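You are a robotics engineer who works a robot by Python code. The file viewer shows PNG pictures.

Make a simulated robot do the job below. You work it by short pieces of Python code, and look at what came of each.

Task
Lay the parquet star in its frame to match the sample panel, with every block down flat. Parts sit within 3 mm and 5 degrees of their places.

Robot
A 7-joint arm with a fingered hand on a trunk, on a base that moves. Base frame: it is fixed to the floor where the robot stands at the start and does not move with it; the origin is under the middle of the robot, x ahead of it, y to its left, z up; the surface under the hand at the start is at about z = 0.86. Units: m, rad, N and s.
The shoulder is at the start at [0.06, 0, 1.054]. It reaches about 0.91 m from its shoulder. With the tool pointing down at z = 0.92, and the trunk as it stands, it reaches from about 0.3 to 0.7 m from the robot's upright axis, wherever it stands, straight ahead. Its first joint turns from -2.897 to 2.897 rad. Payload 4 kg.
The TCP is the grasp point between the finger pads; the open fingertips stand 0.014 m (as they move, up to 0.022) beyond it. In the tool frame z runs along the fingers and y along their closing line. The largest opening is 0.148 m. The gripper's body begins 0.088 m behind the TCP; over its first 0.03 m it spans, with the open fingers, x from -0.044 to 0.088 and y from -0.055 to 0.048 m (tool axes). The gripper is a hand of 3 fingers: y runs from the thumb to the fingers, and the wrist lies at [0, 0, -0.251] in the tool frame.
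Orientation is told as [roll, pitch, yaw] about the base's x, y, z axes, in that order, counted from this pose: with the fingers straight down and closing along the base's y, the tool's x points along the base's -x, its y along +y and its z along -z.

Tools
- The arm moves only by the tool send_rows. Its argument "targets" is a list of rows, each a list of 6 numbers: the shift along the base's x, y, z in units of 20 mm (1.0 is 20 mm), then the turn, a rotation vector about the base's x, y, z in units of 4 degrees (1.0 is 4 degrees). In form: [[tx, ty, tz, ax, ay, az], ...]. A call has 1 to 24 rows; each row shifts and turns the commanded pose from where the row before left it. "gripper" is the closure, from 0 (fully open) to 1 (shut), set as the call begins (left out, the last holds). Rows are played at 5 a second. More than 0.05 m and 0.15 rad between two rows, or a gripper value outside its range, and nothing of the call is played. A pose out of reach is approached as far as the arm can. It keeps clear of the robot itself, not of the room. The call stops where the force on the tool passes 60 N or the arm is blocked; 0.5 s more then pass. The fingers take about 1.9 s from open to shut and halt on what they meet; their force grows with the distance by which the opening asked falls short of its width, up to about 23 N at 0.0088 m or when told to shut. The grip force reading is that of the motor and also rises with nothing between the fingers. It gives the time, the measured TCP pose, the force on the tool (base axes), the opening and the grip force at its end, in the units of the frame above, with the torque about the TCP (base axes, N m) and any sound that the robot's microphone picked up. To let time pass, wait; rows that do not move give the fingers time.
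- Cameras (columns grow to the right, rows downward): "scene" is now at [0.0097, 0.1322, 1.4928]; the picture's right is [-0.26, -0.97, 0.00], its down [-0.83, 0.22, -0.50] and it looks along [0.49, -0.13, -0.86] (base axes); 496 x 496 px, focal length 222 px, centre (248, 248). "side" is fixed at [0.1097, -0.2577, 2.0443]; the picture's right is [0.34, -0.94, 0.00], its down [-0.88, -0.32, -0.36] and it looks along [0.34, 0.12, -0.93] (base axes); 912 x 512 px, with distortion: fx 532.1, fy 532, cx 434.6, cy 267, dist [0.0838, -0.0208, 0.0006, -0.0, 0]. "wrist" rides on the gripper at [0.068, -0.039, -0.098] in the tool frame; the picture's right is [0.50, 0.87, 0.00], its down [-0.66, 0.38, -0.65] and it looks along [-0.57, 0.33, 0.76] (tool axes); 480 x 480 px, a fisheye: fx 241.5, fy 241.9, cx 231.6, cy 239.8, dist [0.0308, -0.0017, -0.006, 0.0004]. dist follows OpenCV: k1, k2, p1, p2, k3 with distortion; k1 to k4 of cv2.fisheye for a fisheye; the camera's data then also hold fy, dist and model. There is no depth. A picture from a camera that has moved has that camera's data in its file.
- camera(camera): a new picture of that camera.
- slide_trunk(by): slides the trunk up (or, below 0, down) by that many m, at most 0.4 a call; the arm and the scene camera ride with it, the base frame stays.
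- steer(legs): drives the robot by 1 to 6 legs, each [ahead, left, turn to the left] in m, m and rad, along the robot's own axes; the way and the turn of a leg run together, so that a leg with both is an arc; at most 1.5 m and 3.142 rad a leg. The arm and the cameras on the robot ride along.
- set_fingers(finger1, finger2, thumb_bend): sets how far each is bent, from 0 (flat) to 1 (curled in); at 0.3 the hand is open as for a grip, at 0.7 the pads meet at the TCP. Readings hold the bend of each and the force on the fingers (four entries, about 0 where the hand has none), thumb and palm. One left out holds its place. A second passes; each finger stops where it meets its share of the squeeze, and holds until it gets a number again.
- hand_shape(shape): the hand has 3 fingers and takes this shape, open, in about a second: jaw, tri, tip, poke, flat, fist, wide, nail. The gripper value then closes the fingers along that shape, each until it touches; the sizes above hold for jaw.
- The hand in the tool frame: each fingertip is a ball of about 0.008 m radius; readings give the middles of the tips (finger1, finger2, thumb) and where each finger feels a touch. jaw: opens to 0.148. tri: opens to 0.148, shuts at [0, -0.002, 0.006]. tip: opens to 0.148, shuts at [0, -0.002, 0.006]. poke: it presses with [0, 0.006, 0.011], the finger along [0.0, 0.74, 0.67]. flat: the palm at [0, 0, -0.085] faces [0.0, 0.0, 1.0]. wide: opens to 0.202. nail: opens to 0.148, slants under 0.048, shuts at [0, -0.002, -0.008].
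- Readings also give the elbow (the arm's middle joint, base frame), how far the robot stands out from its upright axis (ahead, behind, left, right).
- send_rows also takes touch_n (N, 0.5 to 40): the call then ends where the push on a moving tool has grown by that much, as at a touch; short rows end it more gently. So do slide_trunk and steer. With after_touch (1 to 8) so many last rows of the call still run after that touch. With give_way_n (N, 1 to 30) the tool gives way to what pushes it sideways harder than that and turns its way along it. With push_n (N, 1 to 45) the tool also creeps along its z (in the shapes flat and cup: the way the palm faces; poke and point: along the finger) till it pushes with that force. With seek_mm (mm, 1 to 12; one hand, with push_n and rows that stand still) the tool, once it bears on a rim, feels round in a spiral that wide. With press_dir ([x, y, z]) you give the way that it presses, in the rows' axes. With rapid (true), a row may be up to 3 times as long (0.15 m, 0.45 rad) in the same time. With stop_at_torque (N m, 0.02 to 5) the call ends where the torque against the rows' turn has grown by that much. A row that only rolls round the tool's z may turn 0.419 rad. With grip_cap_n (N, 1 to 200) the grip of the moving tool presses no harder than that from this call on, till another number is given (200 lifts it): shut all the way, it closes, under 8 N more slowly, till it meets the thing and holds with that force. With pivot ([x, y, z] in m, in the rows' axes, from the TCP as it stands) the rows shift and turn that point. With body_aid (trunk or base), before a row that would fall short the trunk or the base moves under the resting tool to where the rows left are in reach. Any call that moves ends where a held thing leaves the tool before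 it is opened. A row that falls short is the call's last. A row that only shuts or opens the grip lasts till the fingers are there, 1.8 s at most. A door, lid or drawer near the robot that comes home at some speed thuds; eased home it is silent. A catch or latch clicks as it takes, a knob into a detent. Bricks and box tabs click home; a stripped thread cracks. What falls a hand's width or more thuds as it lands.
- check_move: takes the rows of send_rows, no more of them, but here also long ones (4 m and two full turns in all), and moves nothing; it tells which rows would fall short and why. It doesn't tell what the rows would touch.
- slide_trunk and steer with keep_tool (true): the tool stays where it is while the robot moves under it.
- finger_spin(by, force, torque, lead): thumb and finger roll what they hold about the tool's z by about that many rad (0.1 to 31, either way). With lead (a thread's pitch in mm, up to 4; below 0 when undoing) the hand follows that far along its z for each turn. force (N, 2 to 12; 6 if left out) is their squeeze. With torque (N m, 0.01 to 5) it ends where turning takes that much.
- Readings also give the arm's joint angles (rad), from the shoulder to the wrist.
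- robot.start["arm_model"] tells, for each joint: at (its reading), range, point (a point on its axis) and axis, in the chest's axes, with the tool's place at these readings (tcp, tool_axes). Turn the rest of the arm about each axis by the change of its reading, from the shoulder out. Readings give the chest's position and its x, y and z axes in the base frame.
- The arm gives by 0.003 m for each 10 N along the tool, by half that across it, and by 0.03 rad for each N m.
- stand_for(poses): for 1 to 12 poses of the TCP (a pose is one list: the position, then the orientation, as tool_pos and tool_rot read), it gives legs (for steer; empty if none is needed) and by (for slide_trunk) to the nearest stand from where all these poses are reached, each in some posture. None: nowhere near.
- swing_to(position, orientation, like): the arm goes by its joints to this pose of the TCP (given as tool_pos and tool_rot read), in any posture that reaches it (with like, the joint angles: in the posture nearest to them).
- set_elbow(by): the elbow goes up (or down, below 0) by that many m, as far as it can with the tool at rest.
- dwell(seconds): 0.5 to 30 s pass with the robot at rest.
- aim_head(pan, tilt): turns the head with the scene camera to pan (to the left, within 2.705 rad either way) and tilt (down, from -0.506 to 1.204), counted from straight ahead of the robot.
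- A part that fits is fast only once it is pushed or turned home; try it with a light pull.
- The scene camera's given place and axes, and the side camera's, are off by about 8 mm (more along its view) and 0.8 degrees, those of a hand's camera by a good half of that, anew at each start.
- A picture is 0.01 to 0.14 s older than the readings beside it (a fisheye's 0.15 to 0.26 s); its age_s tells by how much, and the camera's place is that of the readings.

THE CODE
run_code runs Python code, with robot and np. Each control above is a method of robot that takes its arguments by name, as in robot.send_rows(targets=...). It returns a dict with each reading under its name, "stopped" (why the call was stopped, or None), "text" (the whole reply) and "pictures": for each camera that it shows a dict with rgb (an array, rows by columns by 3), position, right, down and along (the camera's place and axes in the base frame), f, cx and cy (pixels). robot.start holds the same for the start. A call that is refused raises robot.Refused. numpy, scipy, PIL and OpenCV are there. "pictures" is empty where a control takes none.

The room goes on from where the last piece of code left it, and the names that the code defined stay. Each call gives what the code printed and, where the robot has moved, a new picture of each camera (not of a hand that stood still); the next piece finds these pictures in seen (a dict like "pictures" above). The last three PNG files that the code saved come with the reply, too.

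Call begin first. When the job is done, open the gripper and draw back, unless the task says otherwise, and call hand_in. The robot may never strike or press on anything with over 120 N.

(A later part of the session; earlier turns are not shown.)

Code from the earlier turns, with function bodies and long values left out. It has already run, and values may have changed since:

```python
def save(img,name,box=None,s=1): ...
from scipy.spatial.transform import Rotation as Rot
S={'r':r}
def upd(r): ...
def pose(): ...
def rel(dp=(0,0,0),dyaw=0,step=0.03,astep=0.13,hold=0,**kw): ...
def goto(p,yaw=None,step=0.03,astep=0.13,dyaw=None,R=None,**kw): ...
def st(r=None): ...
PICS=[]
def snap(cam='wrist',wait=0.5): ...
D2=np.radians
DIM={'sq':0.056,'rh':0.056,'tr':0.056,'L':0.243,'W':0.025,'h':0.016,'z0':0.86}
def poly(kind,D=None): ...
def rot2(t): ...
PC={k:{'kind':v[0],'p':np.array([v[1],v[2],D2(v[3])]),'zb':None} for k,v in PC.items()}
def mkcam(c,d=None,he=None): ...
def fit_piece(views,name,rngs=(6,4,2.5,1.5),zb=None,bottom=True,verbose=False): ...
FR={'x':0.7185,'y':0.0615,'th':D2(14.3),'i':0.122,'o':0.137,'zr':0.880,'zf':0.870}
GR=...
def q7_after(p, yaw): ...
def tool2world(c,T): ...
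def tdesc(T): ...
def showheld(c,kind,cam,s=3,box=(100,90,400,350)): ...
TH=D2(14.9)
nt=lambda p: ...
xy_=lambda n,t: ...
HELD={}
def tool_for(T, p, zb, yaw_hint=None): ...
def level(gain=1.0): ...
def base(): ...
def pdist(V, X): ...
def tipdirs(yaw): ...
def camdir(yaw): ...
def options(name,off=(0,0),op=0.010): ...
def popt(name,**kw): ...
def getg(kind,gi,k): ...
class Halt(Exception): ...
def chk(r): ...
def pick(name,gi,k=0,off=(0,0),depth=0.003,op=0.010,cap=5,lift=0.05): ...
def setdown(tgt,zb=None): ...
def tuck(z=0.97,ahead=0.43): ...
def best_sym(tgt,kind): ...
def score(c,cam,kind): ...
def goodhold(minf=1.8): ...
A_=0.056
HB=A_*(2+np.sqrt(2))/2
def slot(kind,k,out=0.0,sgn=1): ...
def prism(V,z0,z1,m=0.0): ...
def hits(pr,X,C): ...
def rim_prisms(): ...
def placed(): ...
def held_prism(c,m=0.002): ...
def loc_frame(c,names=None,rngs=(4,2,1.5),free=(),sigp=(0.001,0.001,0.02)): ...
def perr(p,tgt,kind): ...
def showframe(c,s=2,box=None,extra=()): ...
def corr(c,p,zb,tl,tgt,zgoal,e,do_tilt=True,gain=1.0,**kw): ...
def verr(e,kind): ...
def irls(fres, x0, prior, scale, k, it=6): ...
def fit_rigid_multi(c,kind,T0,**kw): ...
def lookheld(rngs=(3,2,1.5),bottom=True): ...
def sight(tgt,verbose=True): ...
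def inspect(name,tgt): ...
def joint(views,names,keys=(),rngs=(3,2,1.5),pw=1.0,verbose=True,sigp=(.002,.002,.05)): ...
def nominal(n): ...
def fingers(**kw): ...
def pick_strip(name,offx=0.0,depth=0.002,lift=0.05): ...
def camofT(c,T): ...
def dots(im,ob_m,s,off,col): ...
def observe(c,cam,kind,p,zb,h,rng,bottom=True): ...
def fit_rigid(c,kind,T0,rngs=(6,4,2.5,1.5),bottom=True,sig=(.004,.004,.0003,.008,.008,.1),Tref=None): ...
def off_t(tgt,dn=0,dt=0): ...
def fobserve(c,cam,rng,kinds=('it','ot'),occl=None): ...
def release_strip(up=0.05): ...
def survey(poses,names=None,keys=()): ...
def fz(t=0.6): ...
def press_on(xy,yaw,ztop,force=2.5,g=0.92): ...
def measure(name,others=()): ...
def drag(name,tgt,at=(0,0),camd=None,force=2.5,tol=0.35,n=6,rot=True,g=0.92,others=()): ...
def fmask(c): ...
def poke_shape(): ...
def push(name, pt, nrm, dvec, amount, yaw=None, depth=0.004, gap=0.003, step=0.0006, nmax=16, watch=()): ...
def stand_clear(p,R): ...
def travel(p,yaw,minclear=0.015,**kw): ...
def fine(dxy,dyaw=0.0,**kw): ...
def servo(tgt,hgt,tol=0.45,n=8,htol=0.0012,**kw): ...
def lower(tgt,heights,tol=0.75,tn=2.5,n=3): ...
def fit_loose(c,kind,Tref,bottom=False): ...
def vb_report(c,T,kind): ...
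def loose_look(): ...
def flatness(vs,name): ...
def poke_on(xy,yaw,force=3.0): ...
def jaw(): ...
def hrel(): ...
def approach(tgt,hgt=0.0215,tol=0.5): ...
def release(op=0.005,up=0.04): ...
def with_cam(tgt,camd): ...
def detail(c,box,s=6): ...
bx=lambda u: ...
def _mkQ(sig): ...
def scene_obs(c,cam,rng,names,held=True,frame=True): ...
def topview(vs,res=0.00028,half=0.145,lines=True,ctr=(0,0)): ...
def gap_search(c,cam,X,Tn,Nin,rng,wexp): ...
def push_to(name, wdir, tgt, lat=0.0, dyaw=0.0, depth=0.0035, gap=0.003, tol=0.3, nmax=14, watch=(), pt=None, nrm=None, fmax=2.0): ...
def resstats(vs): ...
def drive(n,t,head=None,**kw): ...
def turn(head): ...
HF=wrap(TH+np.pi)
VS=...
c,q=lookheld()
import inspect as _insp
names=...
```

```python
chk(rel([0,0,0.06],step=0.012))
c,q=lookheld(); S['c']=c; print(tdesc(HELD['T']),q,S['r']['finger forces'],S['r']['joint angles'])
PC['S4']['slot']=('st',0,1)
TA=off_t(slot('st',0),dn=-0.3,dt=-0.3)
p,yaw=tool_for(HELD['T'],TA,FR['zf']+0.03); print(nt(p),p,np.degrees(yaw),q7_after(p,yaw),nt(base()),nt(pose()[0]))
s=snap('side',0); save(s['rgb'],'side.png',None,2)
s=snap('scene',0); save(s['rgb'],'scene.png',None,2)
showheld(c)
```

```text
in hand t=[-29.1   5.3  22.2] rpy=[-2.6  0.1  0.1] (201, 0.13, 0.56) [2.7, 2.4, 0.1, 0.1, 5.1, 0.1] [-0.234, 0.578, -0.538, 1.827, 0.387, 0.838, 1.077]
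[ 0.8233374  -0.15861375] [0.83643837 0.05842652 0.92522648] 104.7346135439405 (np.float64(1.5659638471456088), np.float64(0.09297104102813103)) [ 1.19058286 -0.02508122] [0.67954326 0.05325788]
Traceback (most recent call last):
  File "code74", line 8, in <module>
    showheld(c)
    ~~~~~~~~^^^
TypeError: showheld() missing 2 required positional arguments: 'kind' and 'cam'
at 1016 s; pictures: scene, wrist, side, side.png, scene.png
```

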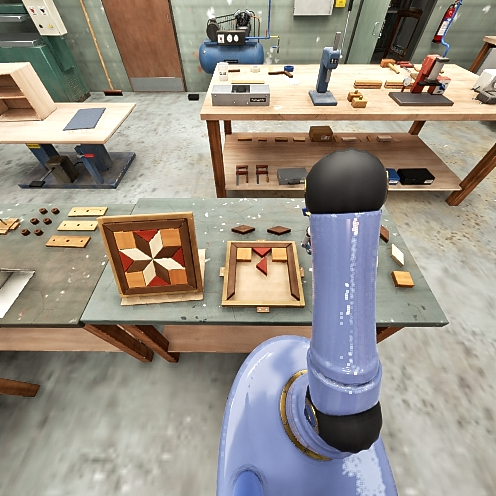

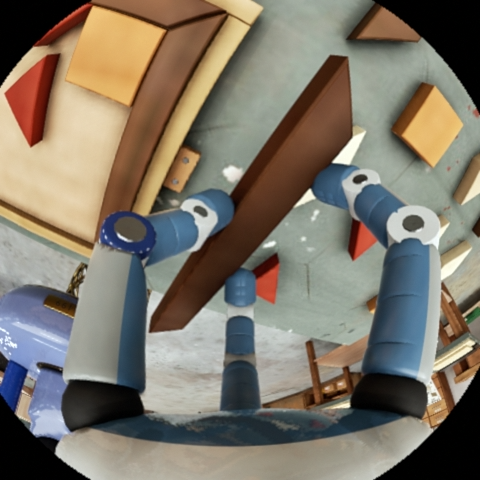

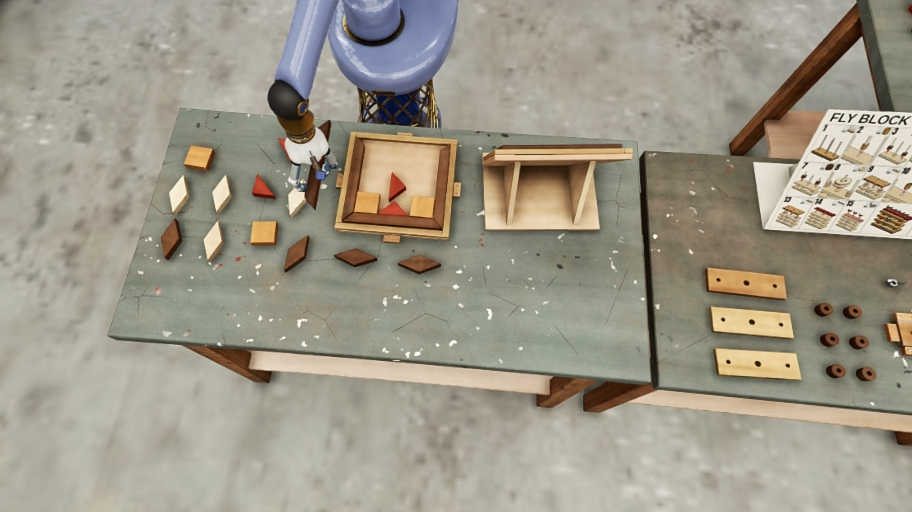

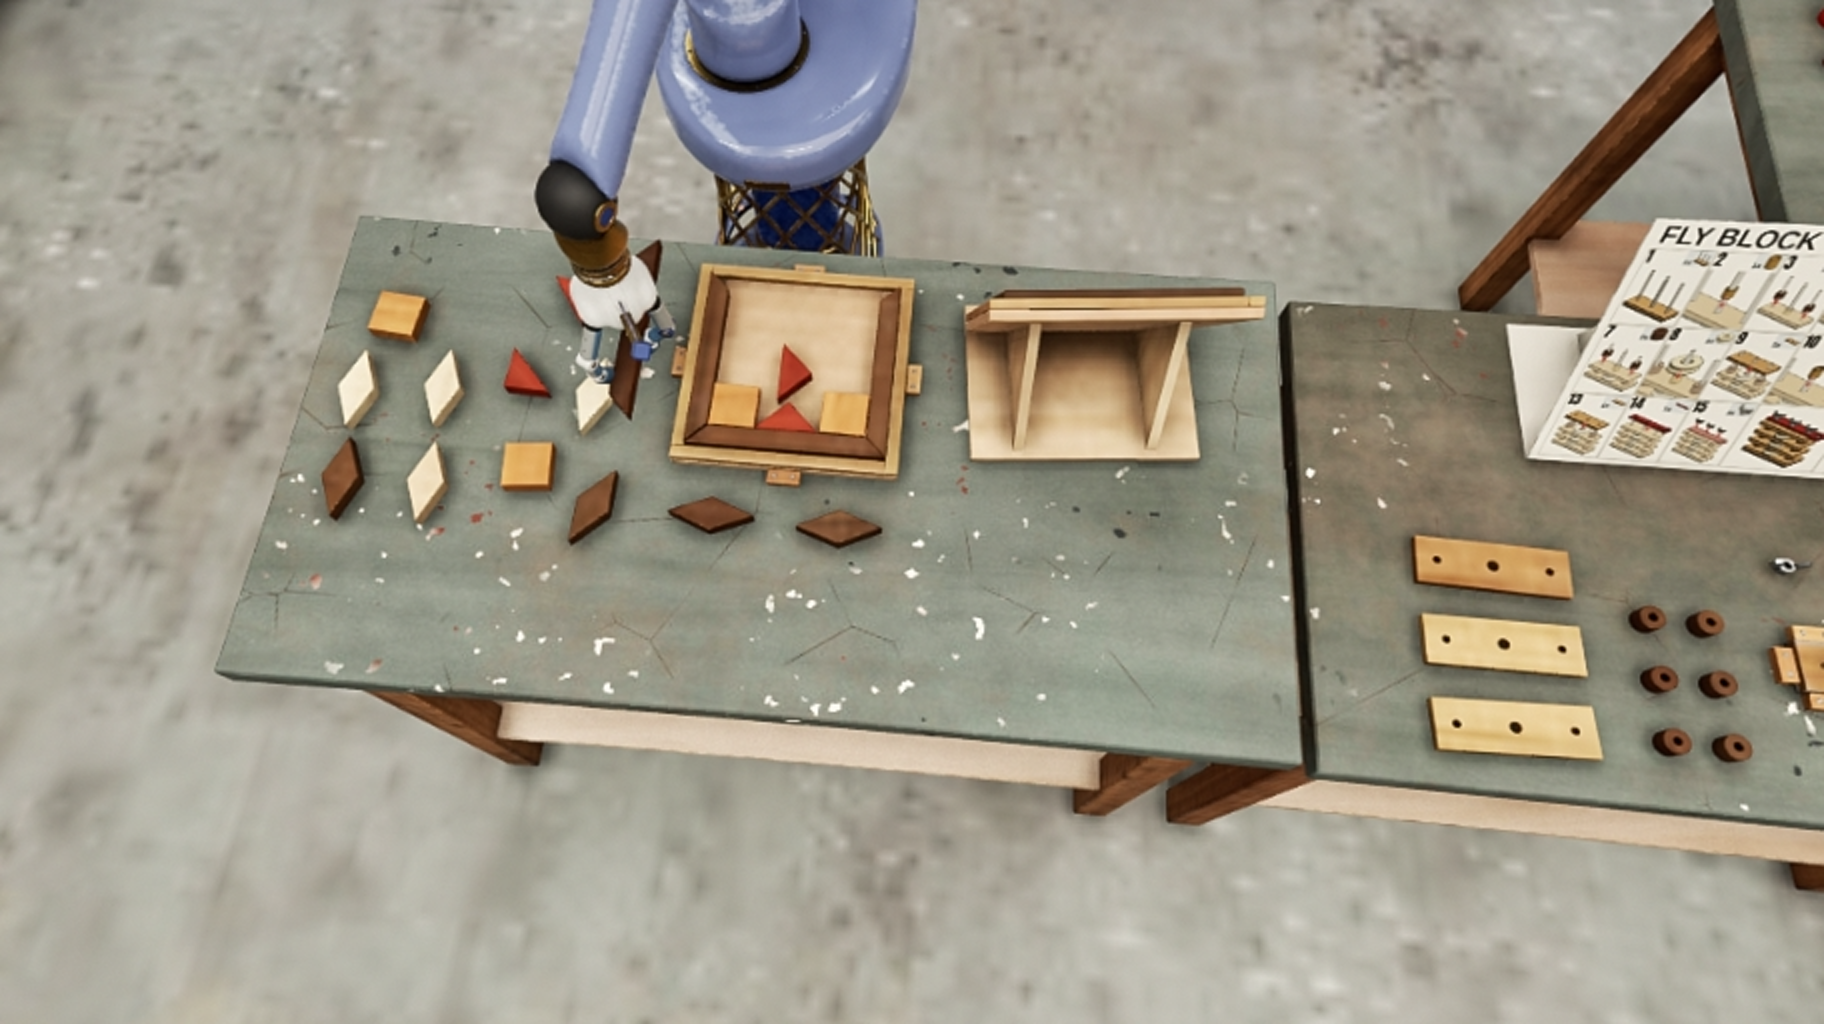

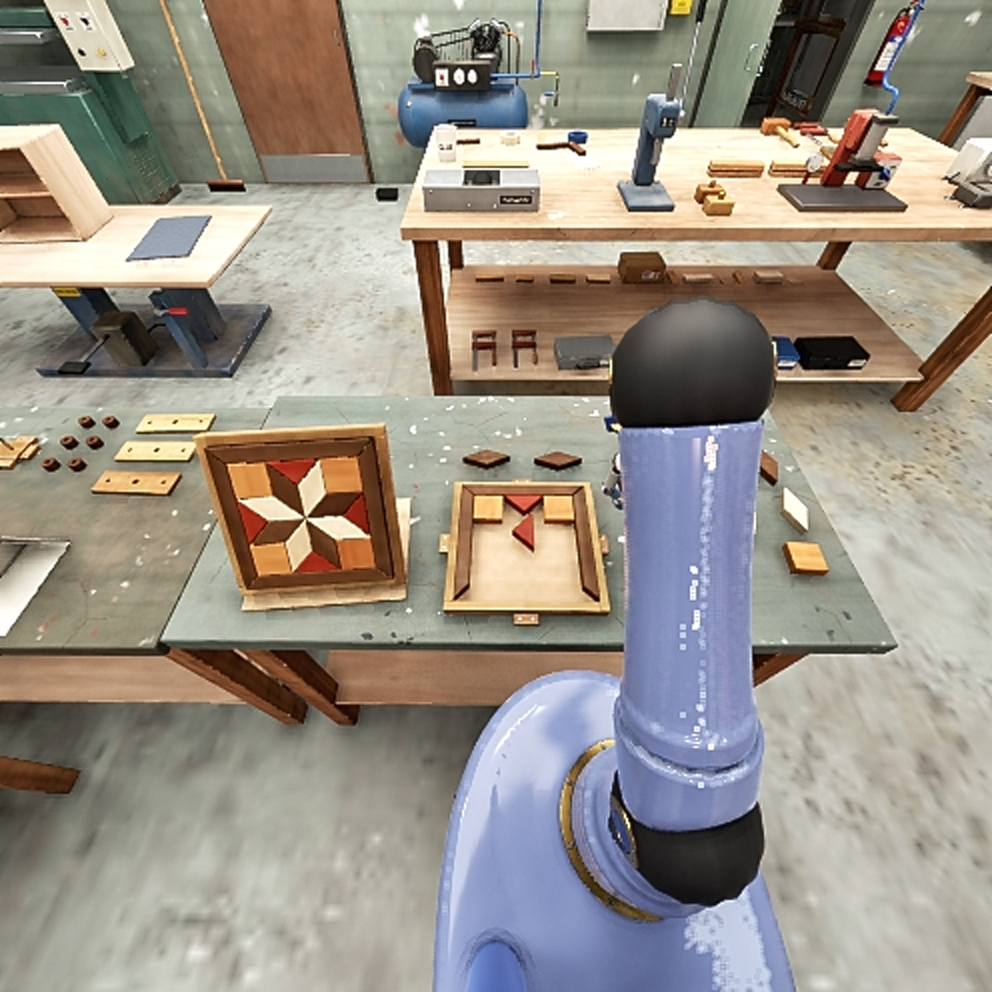

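```python
chk(travel(np.r_[xy_(0.74,-0.10),0.955],yaw,step=0.012,astep=0.07))
p,yaw=tool_for(HELD['T'],TA,FR['zf']+0.035)
chk(travel(np.r_[p[:2],0.95],yaw,step=0.012,astep=0.07)); level(); chk(goto(p,step=0.006))
c,p,zb,tl,e=sight(TA); print(tdesc(HELD['T']),S['r']['joint angles'])
```

```text
err [-1.58  0.15  0.46] h 35.7 tilt [-2.6  0.6] (149, 0.3, 0.35) (49, 230, 0.15)
in hand t=[-28.5   5.8  22.5] rpy=[-2.3  0.6  0.3] [-0.492, 0.312, -0.103, 2.297, 0.065, 0.538, 0.339]
at 1025 s; pictures: scene, wrist, side
```

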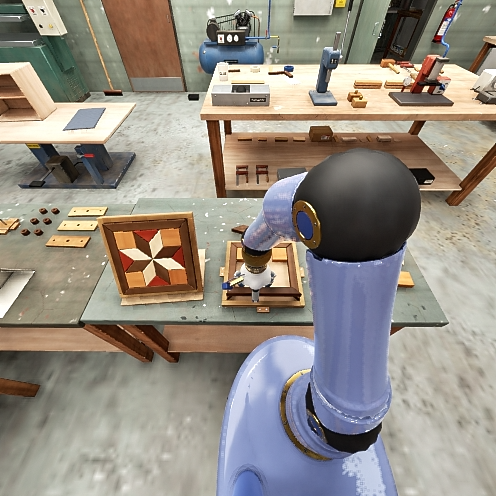

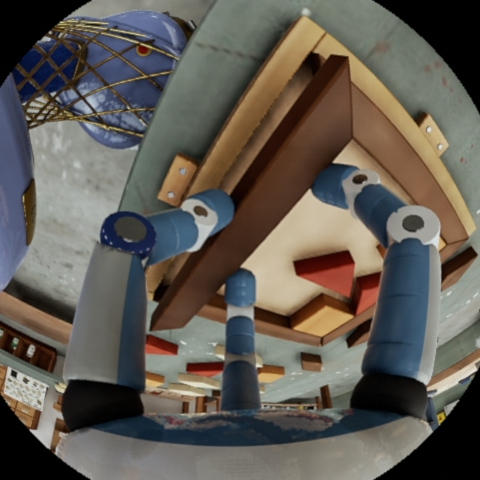

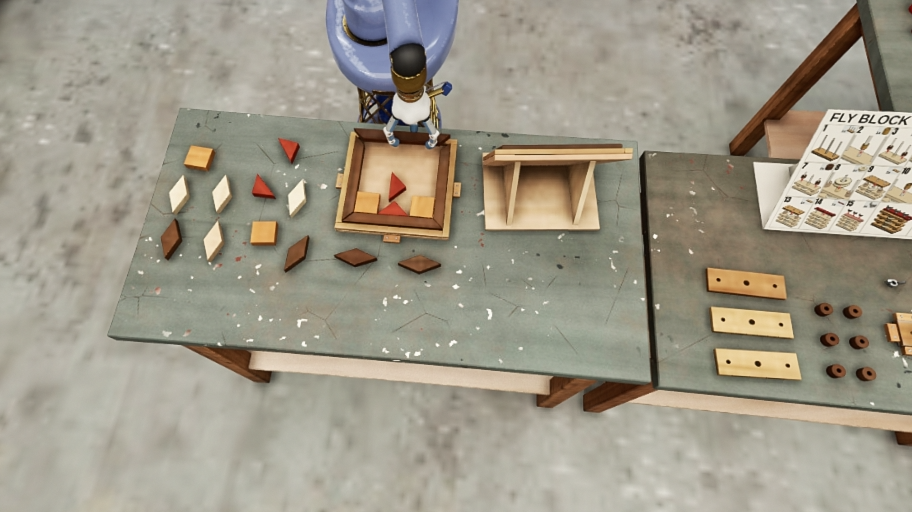

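```python
print(tdesc(HELD['Tref']))
c=S['c']; c0=PICS[-4] if PICS[-4].get('model')=='fisheye' else None
print([ (p['id'],p.get('model')) for p in PICS[-6:]])
save(showframe(c,4),'a.png',None,1)
```

```text
in hand t=[-29.1   5.7  22.1] rpy=[-1.7 -0.1 -0. ]
[(295, 'fisheye'), (296, 'fisheye'), (297, 'fisheye'), (298, 'radial'), (299, None), (300, 'fisheye')]
at 1025 s; pictures: a.png
```

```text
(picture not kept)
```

```python
c0=PICS[297]
T=HELD['T']
for i in range(3):
    T,q,cm=fit_rigid(c0,'st',T,(3,2,1.5),Tref=T,bottom=True); print(tdesc(T),q)
HELD['T']=HELD['Tref']=T; T_S4=T
_lookheld=lookheld
def lookheld(rngs=(3,2,1.5),bottom=True):
    if HELD.get('frozen'):
        kind=PC[HELD['name']]['kind']; c=snap(); c['cm']=camofT(c,HELD['T'])
        T,q,cm=fit_rigid(c,kind,HELD['T'],(2,1.5),Tref=HELD['T'],bottom=False)
        return c,q+('frozen; fit differs',((T[1]-HELD['T'][1])*1000).round(1).tolist())
    return _lookheld(rngs,bottom)
HELD['frozen']=True
c,p,zb,tl,e=sight(TA)
chk(corr(c,p,zb,tl,TA,FR['zf']+0.028,e,do_tilt=True))
print(servo(TA,0.0215,tol=0.6,n=6))
save(showframe(S['c'],3),'a.png',None,1)
```

```text
in hand t=[-29.1   5.4  22.5] rpy=[-3.   0.2  0.1] (202, 0.13)
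in hand t=[-29.1   5.4  22.5] rpy=[-3.2  0.1  0.1] (205, 0.13)
in hand t=[-29.1   5.4  22.5] rpy=[-3.4  0.   0.1] (206, 0.14)
  err [-1.17  0.76  0.22] h 35.8 tilt [-3.6  0. ] (147, 0.19, 'frozen; fit differs', [0.4, 0.1, 0.2]) (44, 231, 0.14)
  err [ 0.8   0.38 -0.23] h 27.9 tilt [0.4 0.3] (147, 0.23, 'frozen; fit differs', [0.5, 0.2, 0.2]) (58, 215, 0.14)
  err [-1.04  0.2   0.27] h 22.0 tilt [0.3 0.3] (144, 0.19, 'frozen; fit differs', [0.5, 0.2, 0.2]) (71, 214, 0.14)
  err [ 0.17 -0.02 -0.23] h 21.9 tilt [0.4 0.4] (146, 0.2, 'frozen; fit differs', [0.5, 0.2, 0.3]) (69, 215, 0.14)
True
at 1029 s; pictures: scene, wrist, side, a.png
```

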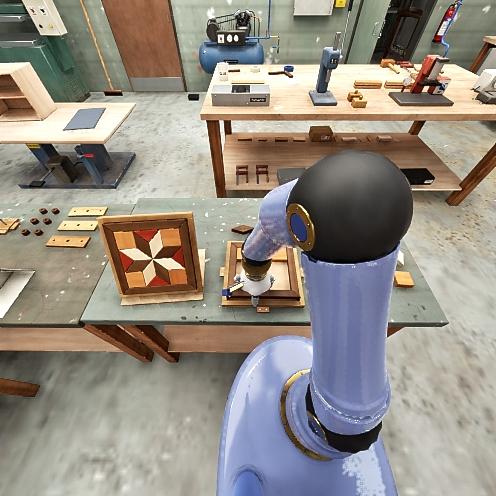

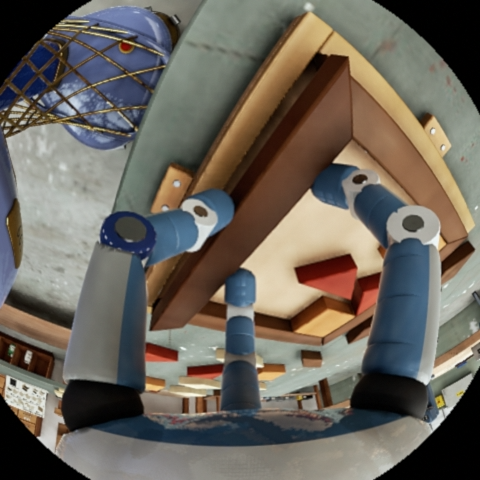

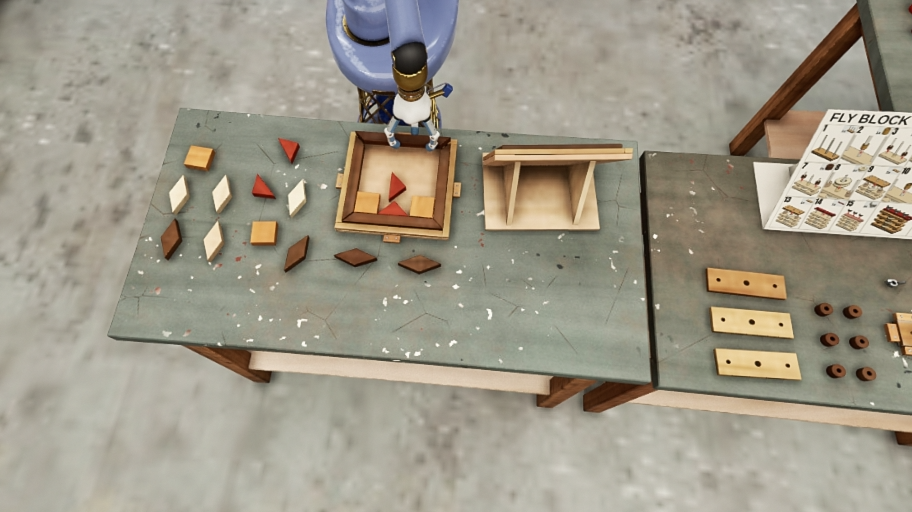

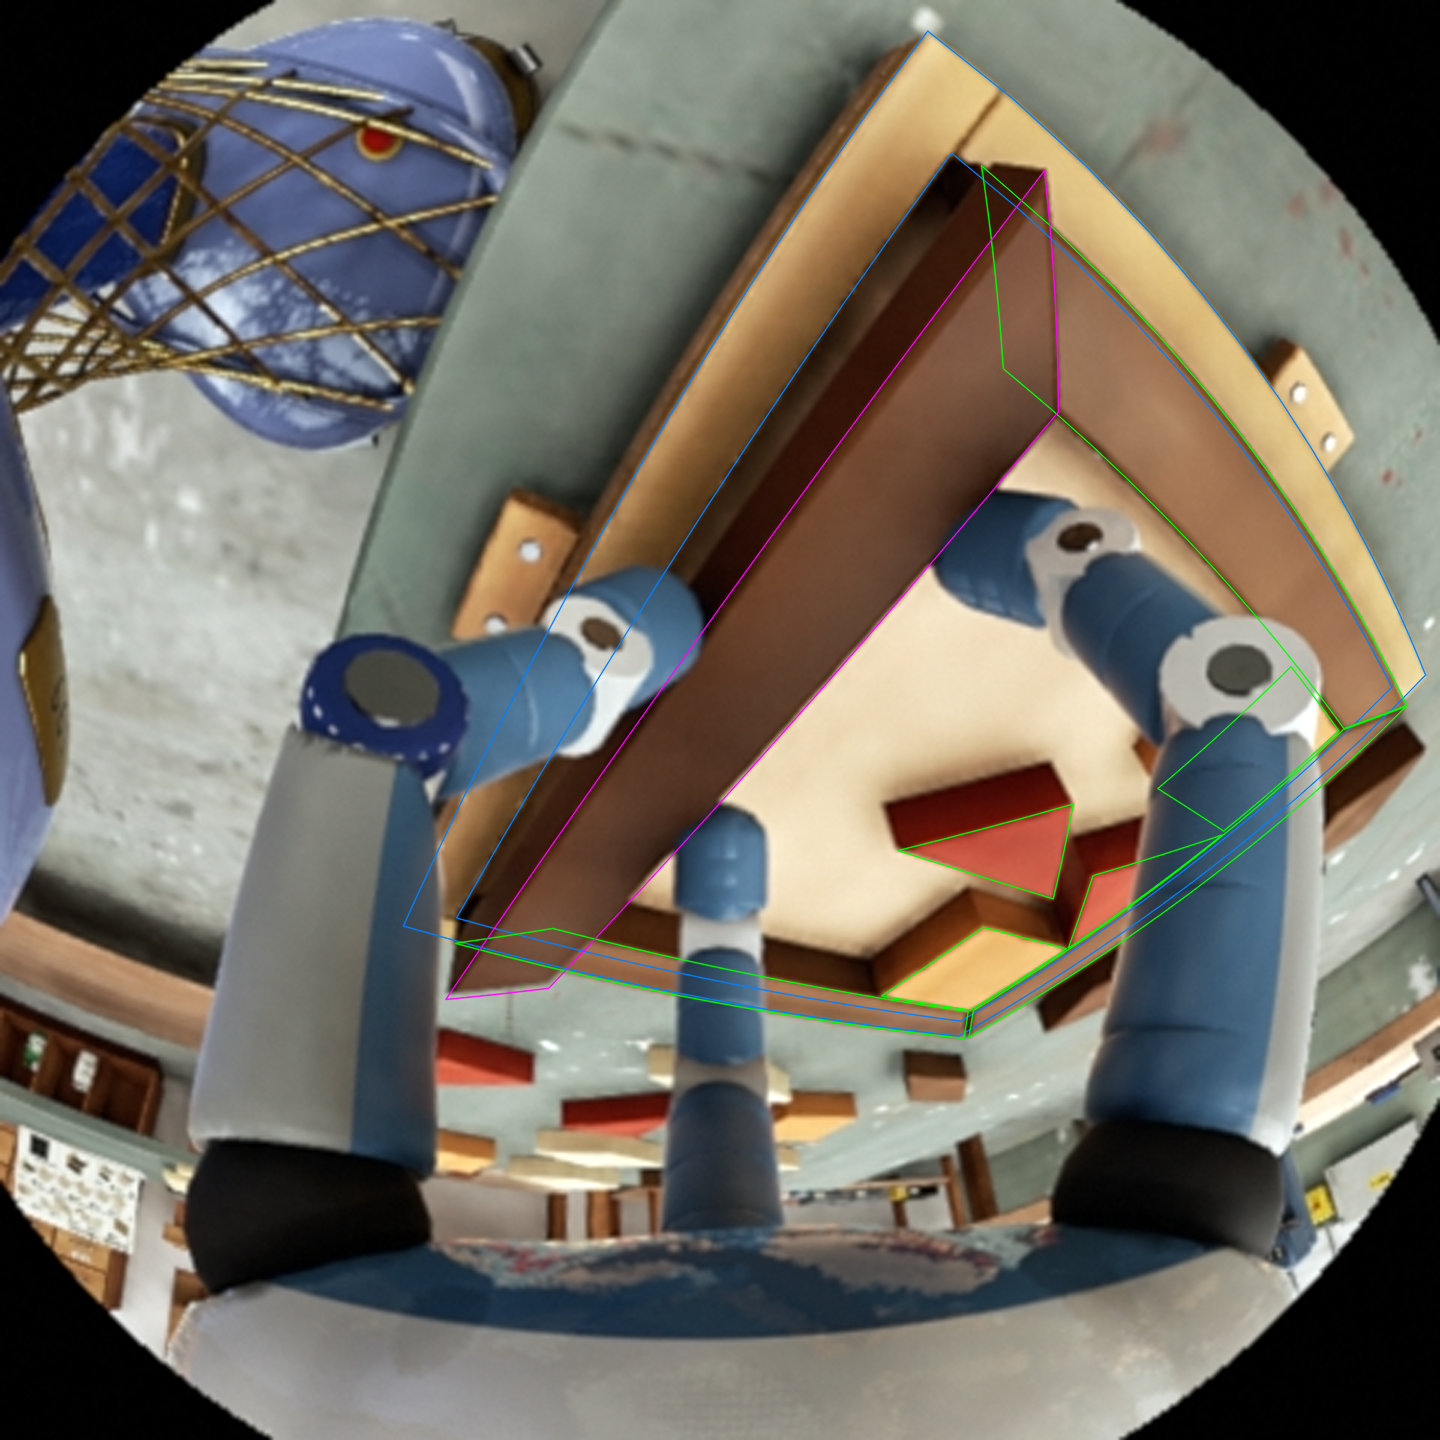

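```python
f0=fz(); print(f0)
ok=lower(TA,[0.0155],tol=0.7); print(ok,S['r']['finger forces'],fz()-f0)
if ok:
    ok=lower(TA,[0.0105],tol=0.7); print(ok,S['r']['finger forces'],fz()-f0)
save(showframe(S['c'],3),'a.png',None,1)
```

```text
[-0.15  0.02 -0.63]
  err [ 0.07 -0.55 -0.23] h 14.8 tilt [0.3 0.3] (144, 0.25, 'frozen; fit differs', [0.5, 0.1, 0.2]) (70, 211, 0.15)
  err [ 0.95  0.33 -0.23] h 14.5 tilt [0.3 0.3] (148, 0.22, 'frozen; fit differs', [0.5, 0.2, 0.3]) (50, 208, 0.17)
  err [-0.36  0.01  0.22] h 14.9 tilt [0.4 0.3] (142, 0.27, 'frozen; fit differs', [0.5, -0.2, 0.3]) (70, 212, 0.16)
True [2.9, 2.2, 0.0, 0.1, 5.5, 0.0] [ 0.09 -0.26 -0.27]
  err [-0.31 -0.41  0.13] h 11.2 tilt [0.4 0.2] (59, 0.42, 'frozen; fit differs', [1.0, 0.1, -0.0]) (48, 208, 0.17)
True [3.1, 2.1, 0.1, 0.1, 4.3, 0.1] [-0.37 -0.61  1.75]
at 1036 s; pictures: scene, wrist, side, a.png
```

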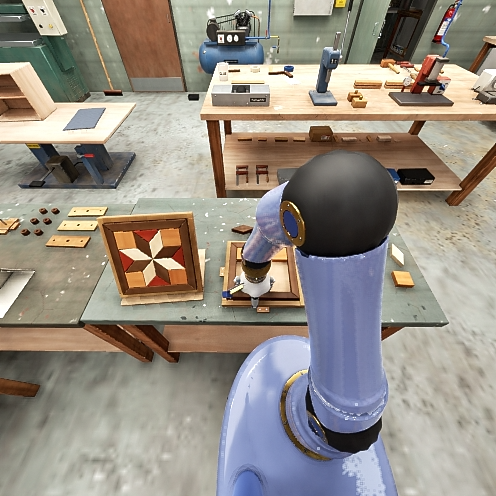

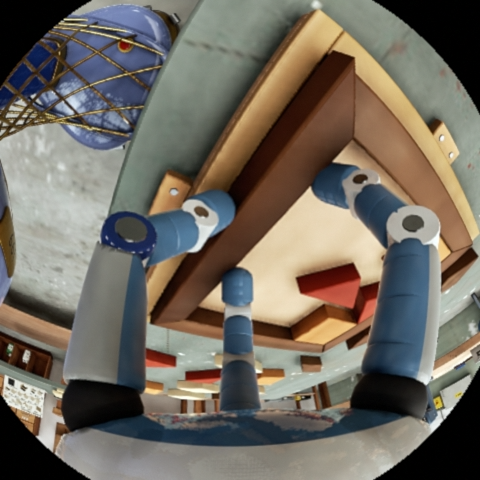

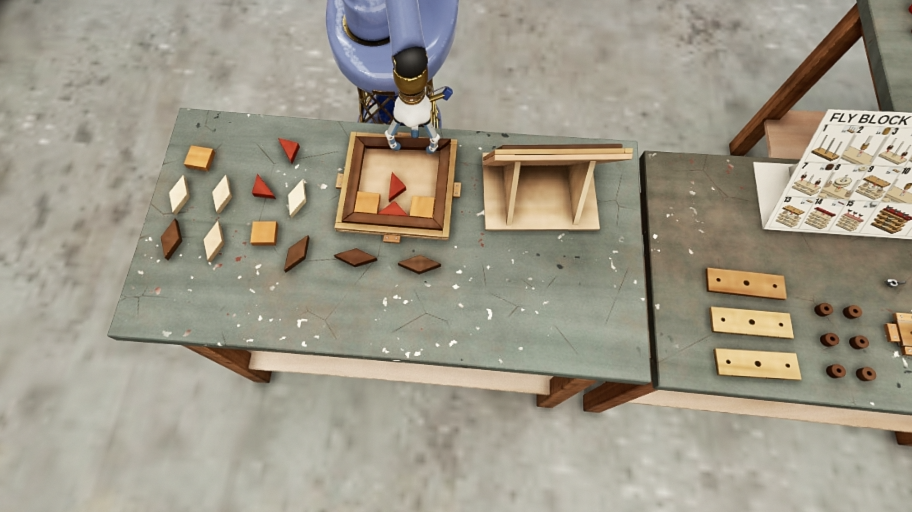

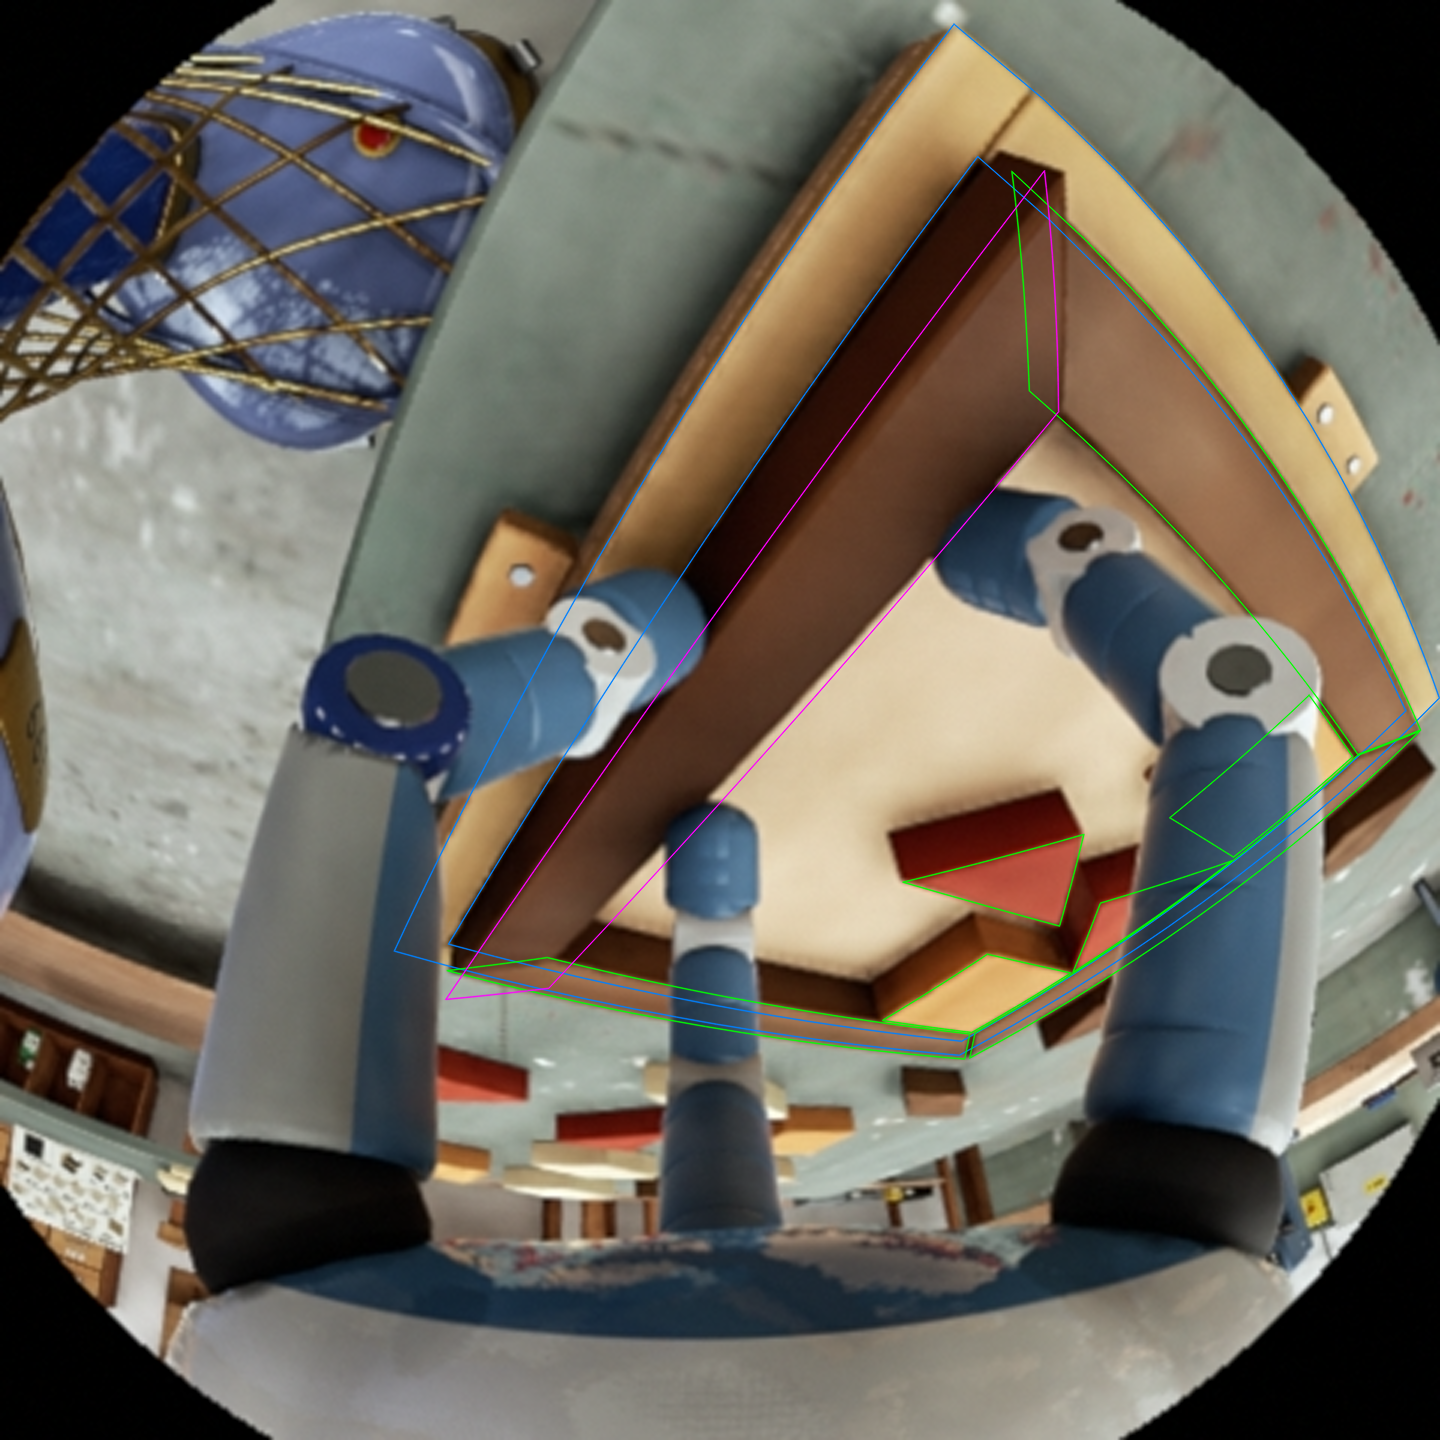

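```python
c=S['c']; HELD['frozen']=False
best=[]
for pit in (-6,-4.5,-3,3,4.5,6):
    R2=Rot.from_rotvec([0,D2(pit),0]).as_matrix()@T_S4[0]; piv=np.array([0,0,0.006])
    T0=(R2,Rot.from_rotvec([0,D2(pit),0]).as_matrix()@(T_S4[1]-piv)+piv)
    T,q,cm=fit_rigid(c,'st',T0,(6,4,3,2,1.5),Tref=T0,bottom=True,sig=(.004,.004,.003,.05,.05,.1))
    sc_=score(c,cm,'st'); p,zb,tl=tool2world(c,T); print(pit,tdesc(T),q,round(sc_,2),perr(p,nominal('S4'),'st').round(1),round((zb-FR['zf'])*1000,1),np.degrees(tl).round(1))
    best.append((sc_,T,cm))
sc_,T,cm=max(best,key=lambda x:x[0]); c['cm']=cm
cam=mkcam(c); Rw=cam['tR']@T[0]; tw=cam['tp']+cam['tR']@T[1]
for v in poly('st'):
    w=Rw@np.r_[v,0]+tw; print((rot2(-FR['th'])@(w[:2]-[FR['x'],FR['y']])*1000).round(1),round((w[2]-FR['zf'])*1000,1))
save(showframe(c,8,(260,20,420,180)),'a.png',None,1); save(showframe(c,8,(120,230,280,370)),'b.png',None,1)
print(S['r']['text'])
```

```text
-6 in hand t=[-34.1   1.6  17.6] rpy=[-9.4 -8.6 -3.9] (97, 0.21) 0.25 [ 3.4  4.3 -4.4] 15.9 [-5.7 -8.2]
-4.5 in hand t=[-30.3   0.3  14.3] rpy=[-10.3  -4.1  -2.1] (122, 0.2) 0.27 [ 4.9  0.5 -2.3] 19.1 [-6.6 -3.8]
-3 in hand t=[-27.1   2.6  22.5] rpy=[-11.7  -0.7  -0.9] (156, 0.2) 0.37 [ 2.1 -2.7 -0.9] 11.1 [-8.  -0.5]
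3 in hand t=[-27.4   3.4  25.1] rpy=[-11.3   3.    0.2] (197, 0.28) 0.52 [ 1.2 -2.4  0.4] 8.5 [-7.5  3.2]
4.5 in hand t=[-27.4   3.4  25.2] rpy=[-11.2   3.    0.2] (194, 0.26) 0.52 [ 1.1 -2.4  0.4] 8.5 [-7.5  3.2]
6 in hand t=[-27.1   4.4  26.8] rpy=[-11.    4.1   0.7] (188, 0.2) 0.58 [ 0.1 -2.7  1. ] 6.9 [-7.2  4.2]
[ 123.3 -122.5] 17.3
[119.  117.8] -0.3
[94.6 92.2] -1.6
[ 98.  -98.2] 12.3
clock: 1036.5
tool_pos: [0.8386, 0.0586, 0.9063]
tool_rot: [0.066, 0.002, 1.833]
force: [0.1, -0.5, 0.7]
mean force: [-0.52, -0.59, 1.12]
moment: [0.05, 0.05, -0.07]
gripper_width: 0.0399
grip_force: 4.3
shape: fingers
bend: [0.48, 0.49, 0.67]
finger forces: [3.0, 2.0, 0.0, 0.0, 4.3, 0.0]
fingertips: [[0.0402, 0.0257, 0.0061], [-0.0399, 0.0225, 0.0059], [-0.0002, -0.0109, 0.0053]]
touch: [[0.04, 0.0201, 0.0077], [-0.04, 0.0188, 0.0098], [-0.0015, -0.006, 0.0057]]
joint angles: [-0.529, 0.353, -0.113, 2.367, 0.038, 0.365, 0.391]
elbow: [0.9864, 0.1566, 1.4336]
trunk travel left (down, up): [-0.567, 0.023]
robot x, y, heading: [1.157, 0.2819, -2.881]
stands out: [0.41, 0.335, 0.329, 0.307]
chest position: [1.1564, 0.2791, 1.133]
chest axes: [[-0.9656, -0.2599, 0.0], [0.2599, -0.9656, -0.0002], [0.0, -0.0002, 1.0]]
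head pan, tilt: [0.002, 0.901]
stops so far: 1
at 1036 s; pictures: a.png, b.png
```

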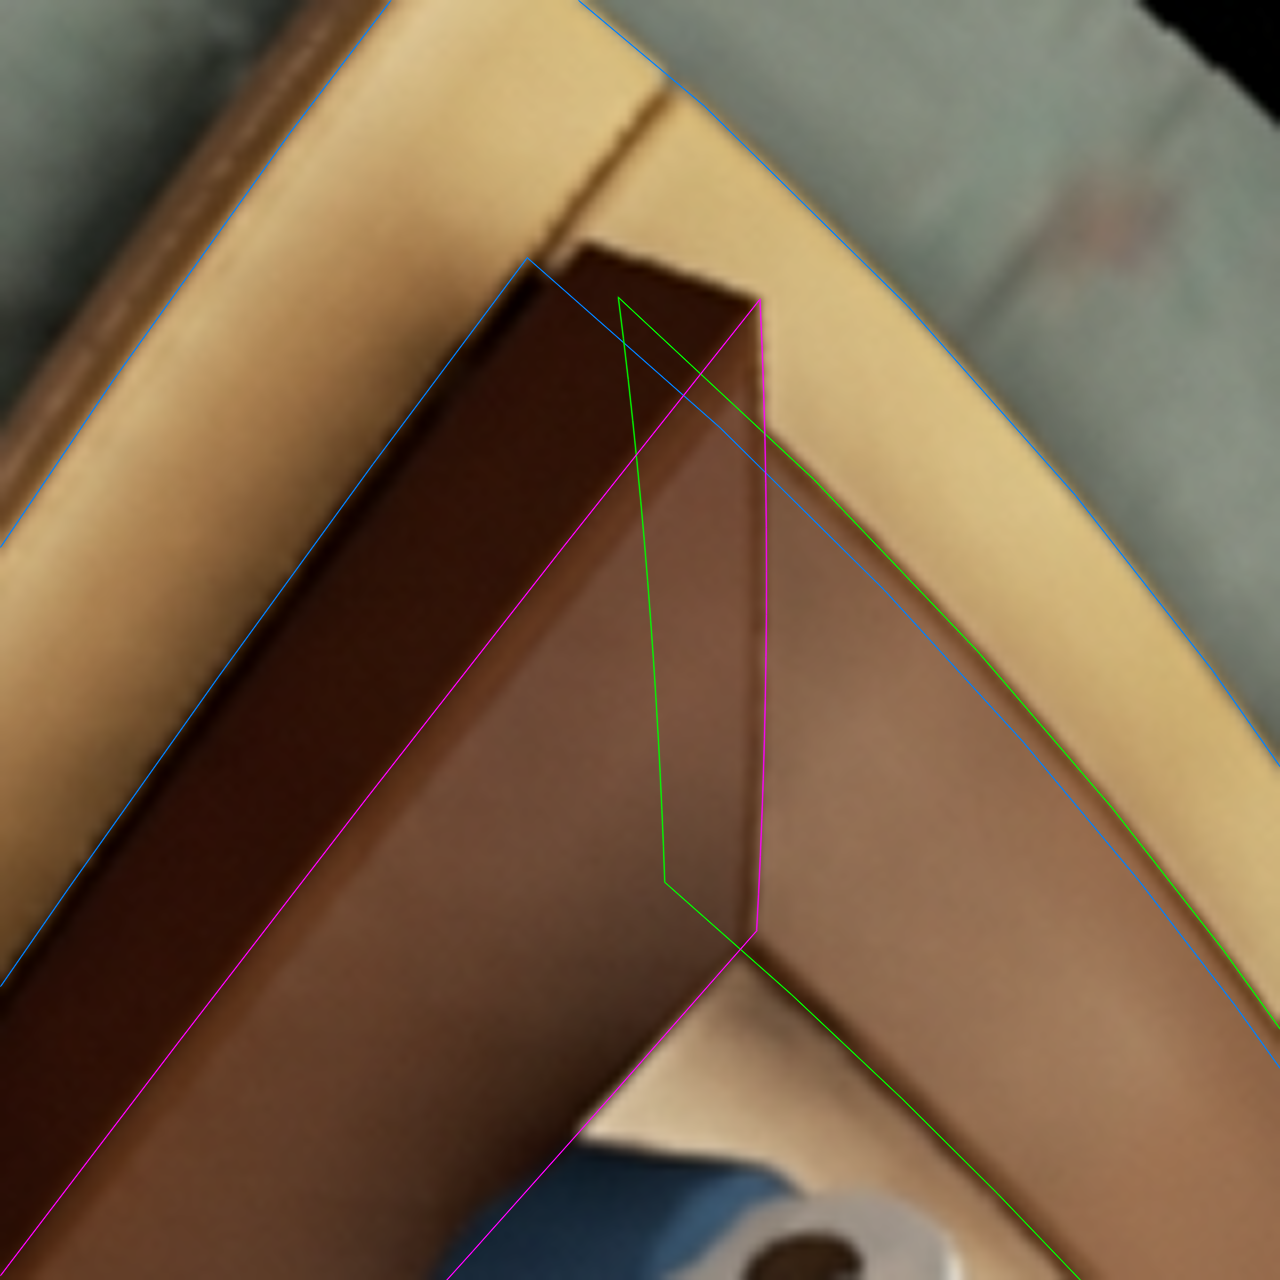

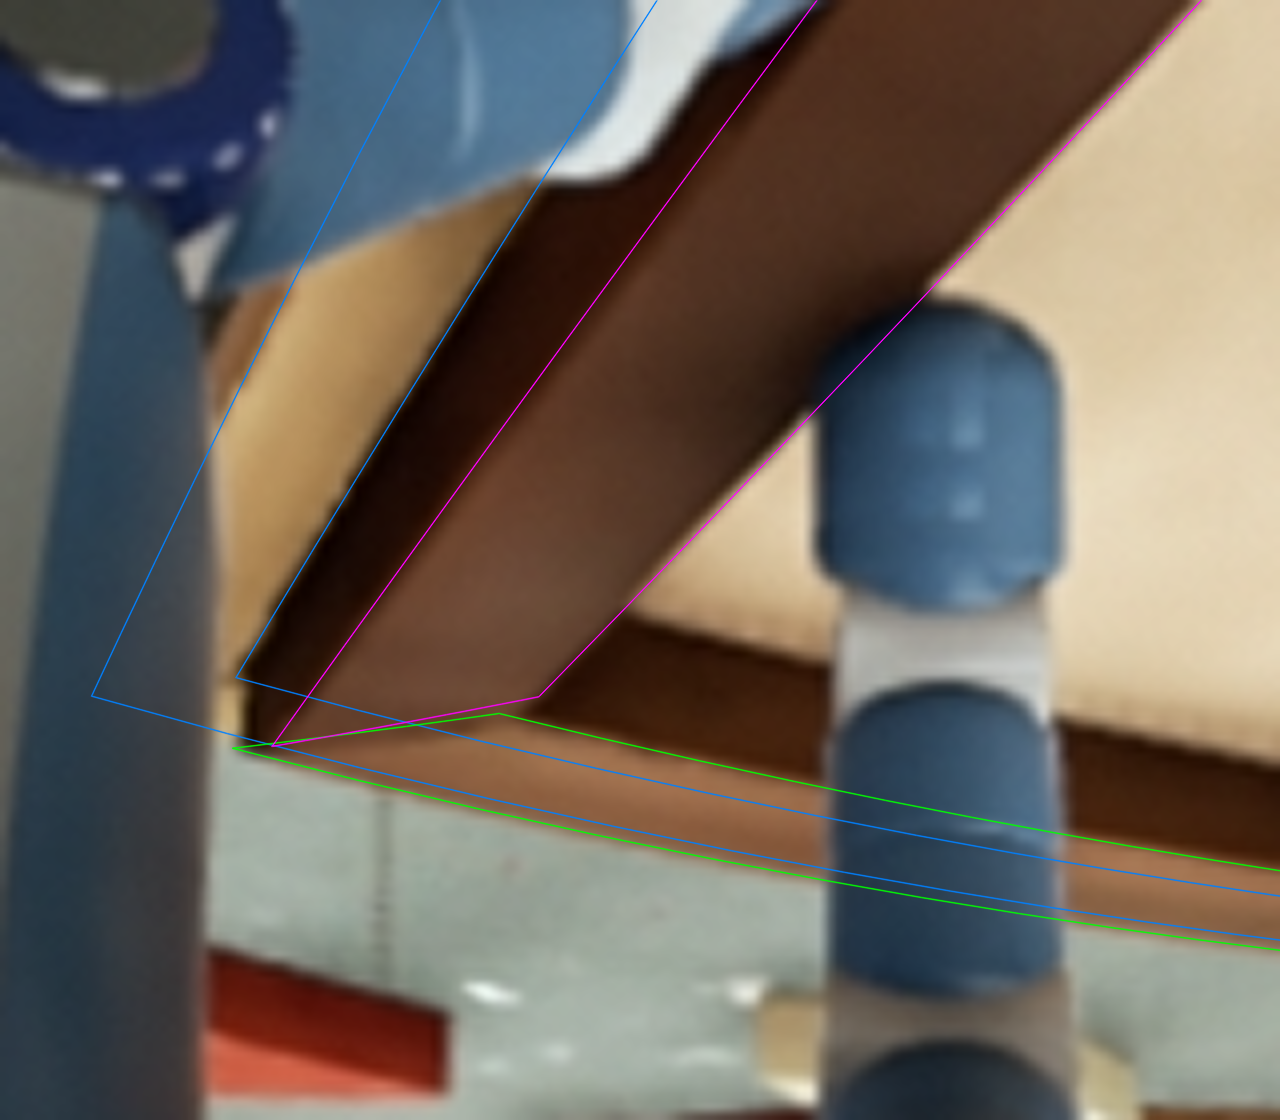

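```python
HELD['T']=HELD['Tref']=T
def freelook(verbose=True):
    c=snap(); kind=PC[HELD['name']]['kind']; out=[]
    for dr in ([0,0,0],[4,0,0],[0,-2,0],[4,-2,0],[8,-4,0],[0,2,0]):
        T1=HELD['T']; Rr=Rot.from_rotvec(D2(np.array(dr,float))).as_matrix(); piv=np.array([0,0,0.006]); T0=(Rr@T1[0],Rr@(T1[1]-piv)+piv)
        T,q,cm=fit_rigid(c,kind,T0,(4,3,2,1.5,1.5),Tref=T0,bottom=True,sig=(.004,.004,.003,.05,.05,.1)); out.append((score(c,cm,kind),T,q,cm))
    sc_,T,q,cm=max(out,key=lambda x:x[0]); c['cm']=cm; HELD['T']=HELD['Tref']=T; ql=loc_frame(c); S['c']=c
    cam=mkcam(c); Rw=cam['tR']@T[0]; tw=cam['tp']+cam['tR']@T[1]; p,zb,tl=tool2world(c,T)
    if verbose:
        print(tdesc(T),q,round(sc_,2),ql,'err',perr(p,nominal(HELD['name']),kind).round(1),'h %.1f'%((zb-FR['zf'])*1000),np.degrees(tl).round(1))
        print('  corners',[(rot2(-FR['th'])@((Rw@np.r_[v,0]+tw)[:2]-[FR['x'],FR['y']])*1000).round(1).tolist()+[round(((Rw@np.r_[v,0]+tw)[2]-FR['zf'])*1000,1).item()] for v in poly(kind)])
        print('  F',S['r']['mean force'],S['r']['finger forces'])
    return c,p,zb,tl
def fr2w(dn,dt): return rot2(FR['th'])@np.array([dn,dt])/1000
rel(np.r_[fr2w(-0.3,1.8),0],-D2(0.4),step=0.001,touch_n=3)
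c,p,zb,tl=freelook(); save(showframe(c,3),'a.png',None,1)
```

```text
in hand t=[-27.3   1.4  24.3] rpy=[-17.9   2.2   0.5] (206, 0.13) 0.68 (46, 214, 0.15) err [ 2.7 -0.3  0.8] h 8.9 [-14.    2.6]
  corners [[125.1, -120.3, 17.5], [121.7, 120.3, 6.4], [97.8, 94.8, 1.5], [100.5, -95.9, 10.3]]
  F [0.26, -0.47, 1.69] [1.9, 1.5, 0.1, 0.0, 3.1, 0.1]
at 1038 s; pictures: scene, wrist, side, a.png
```

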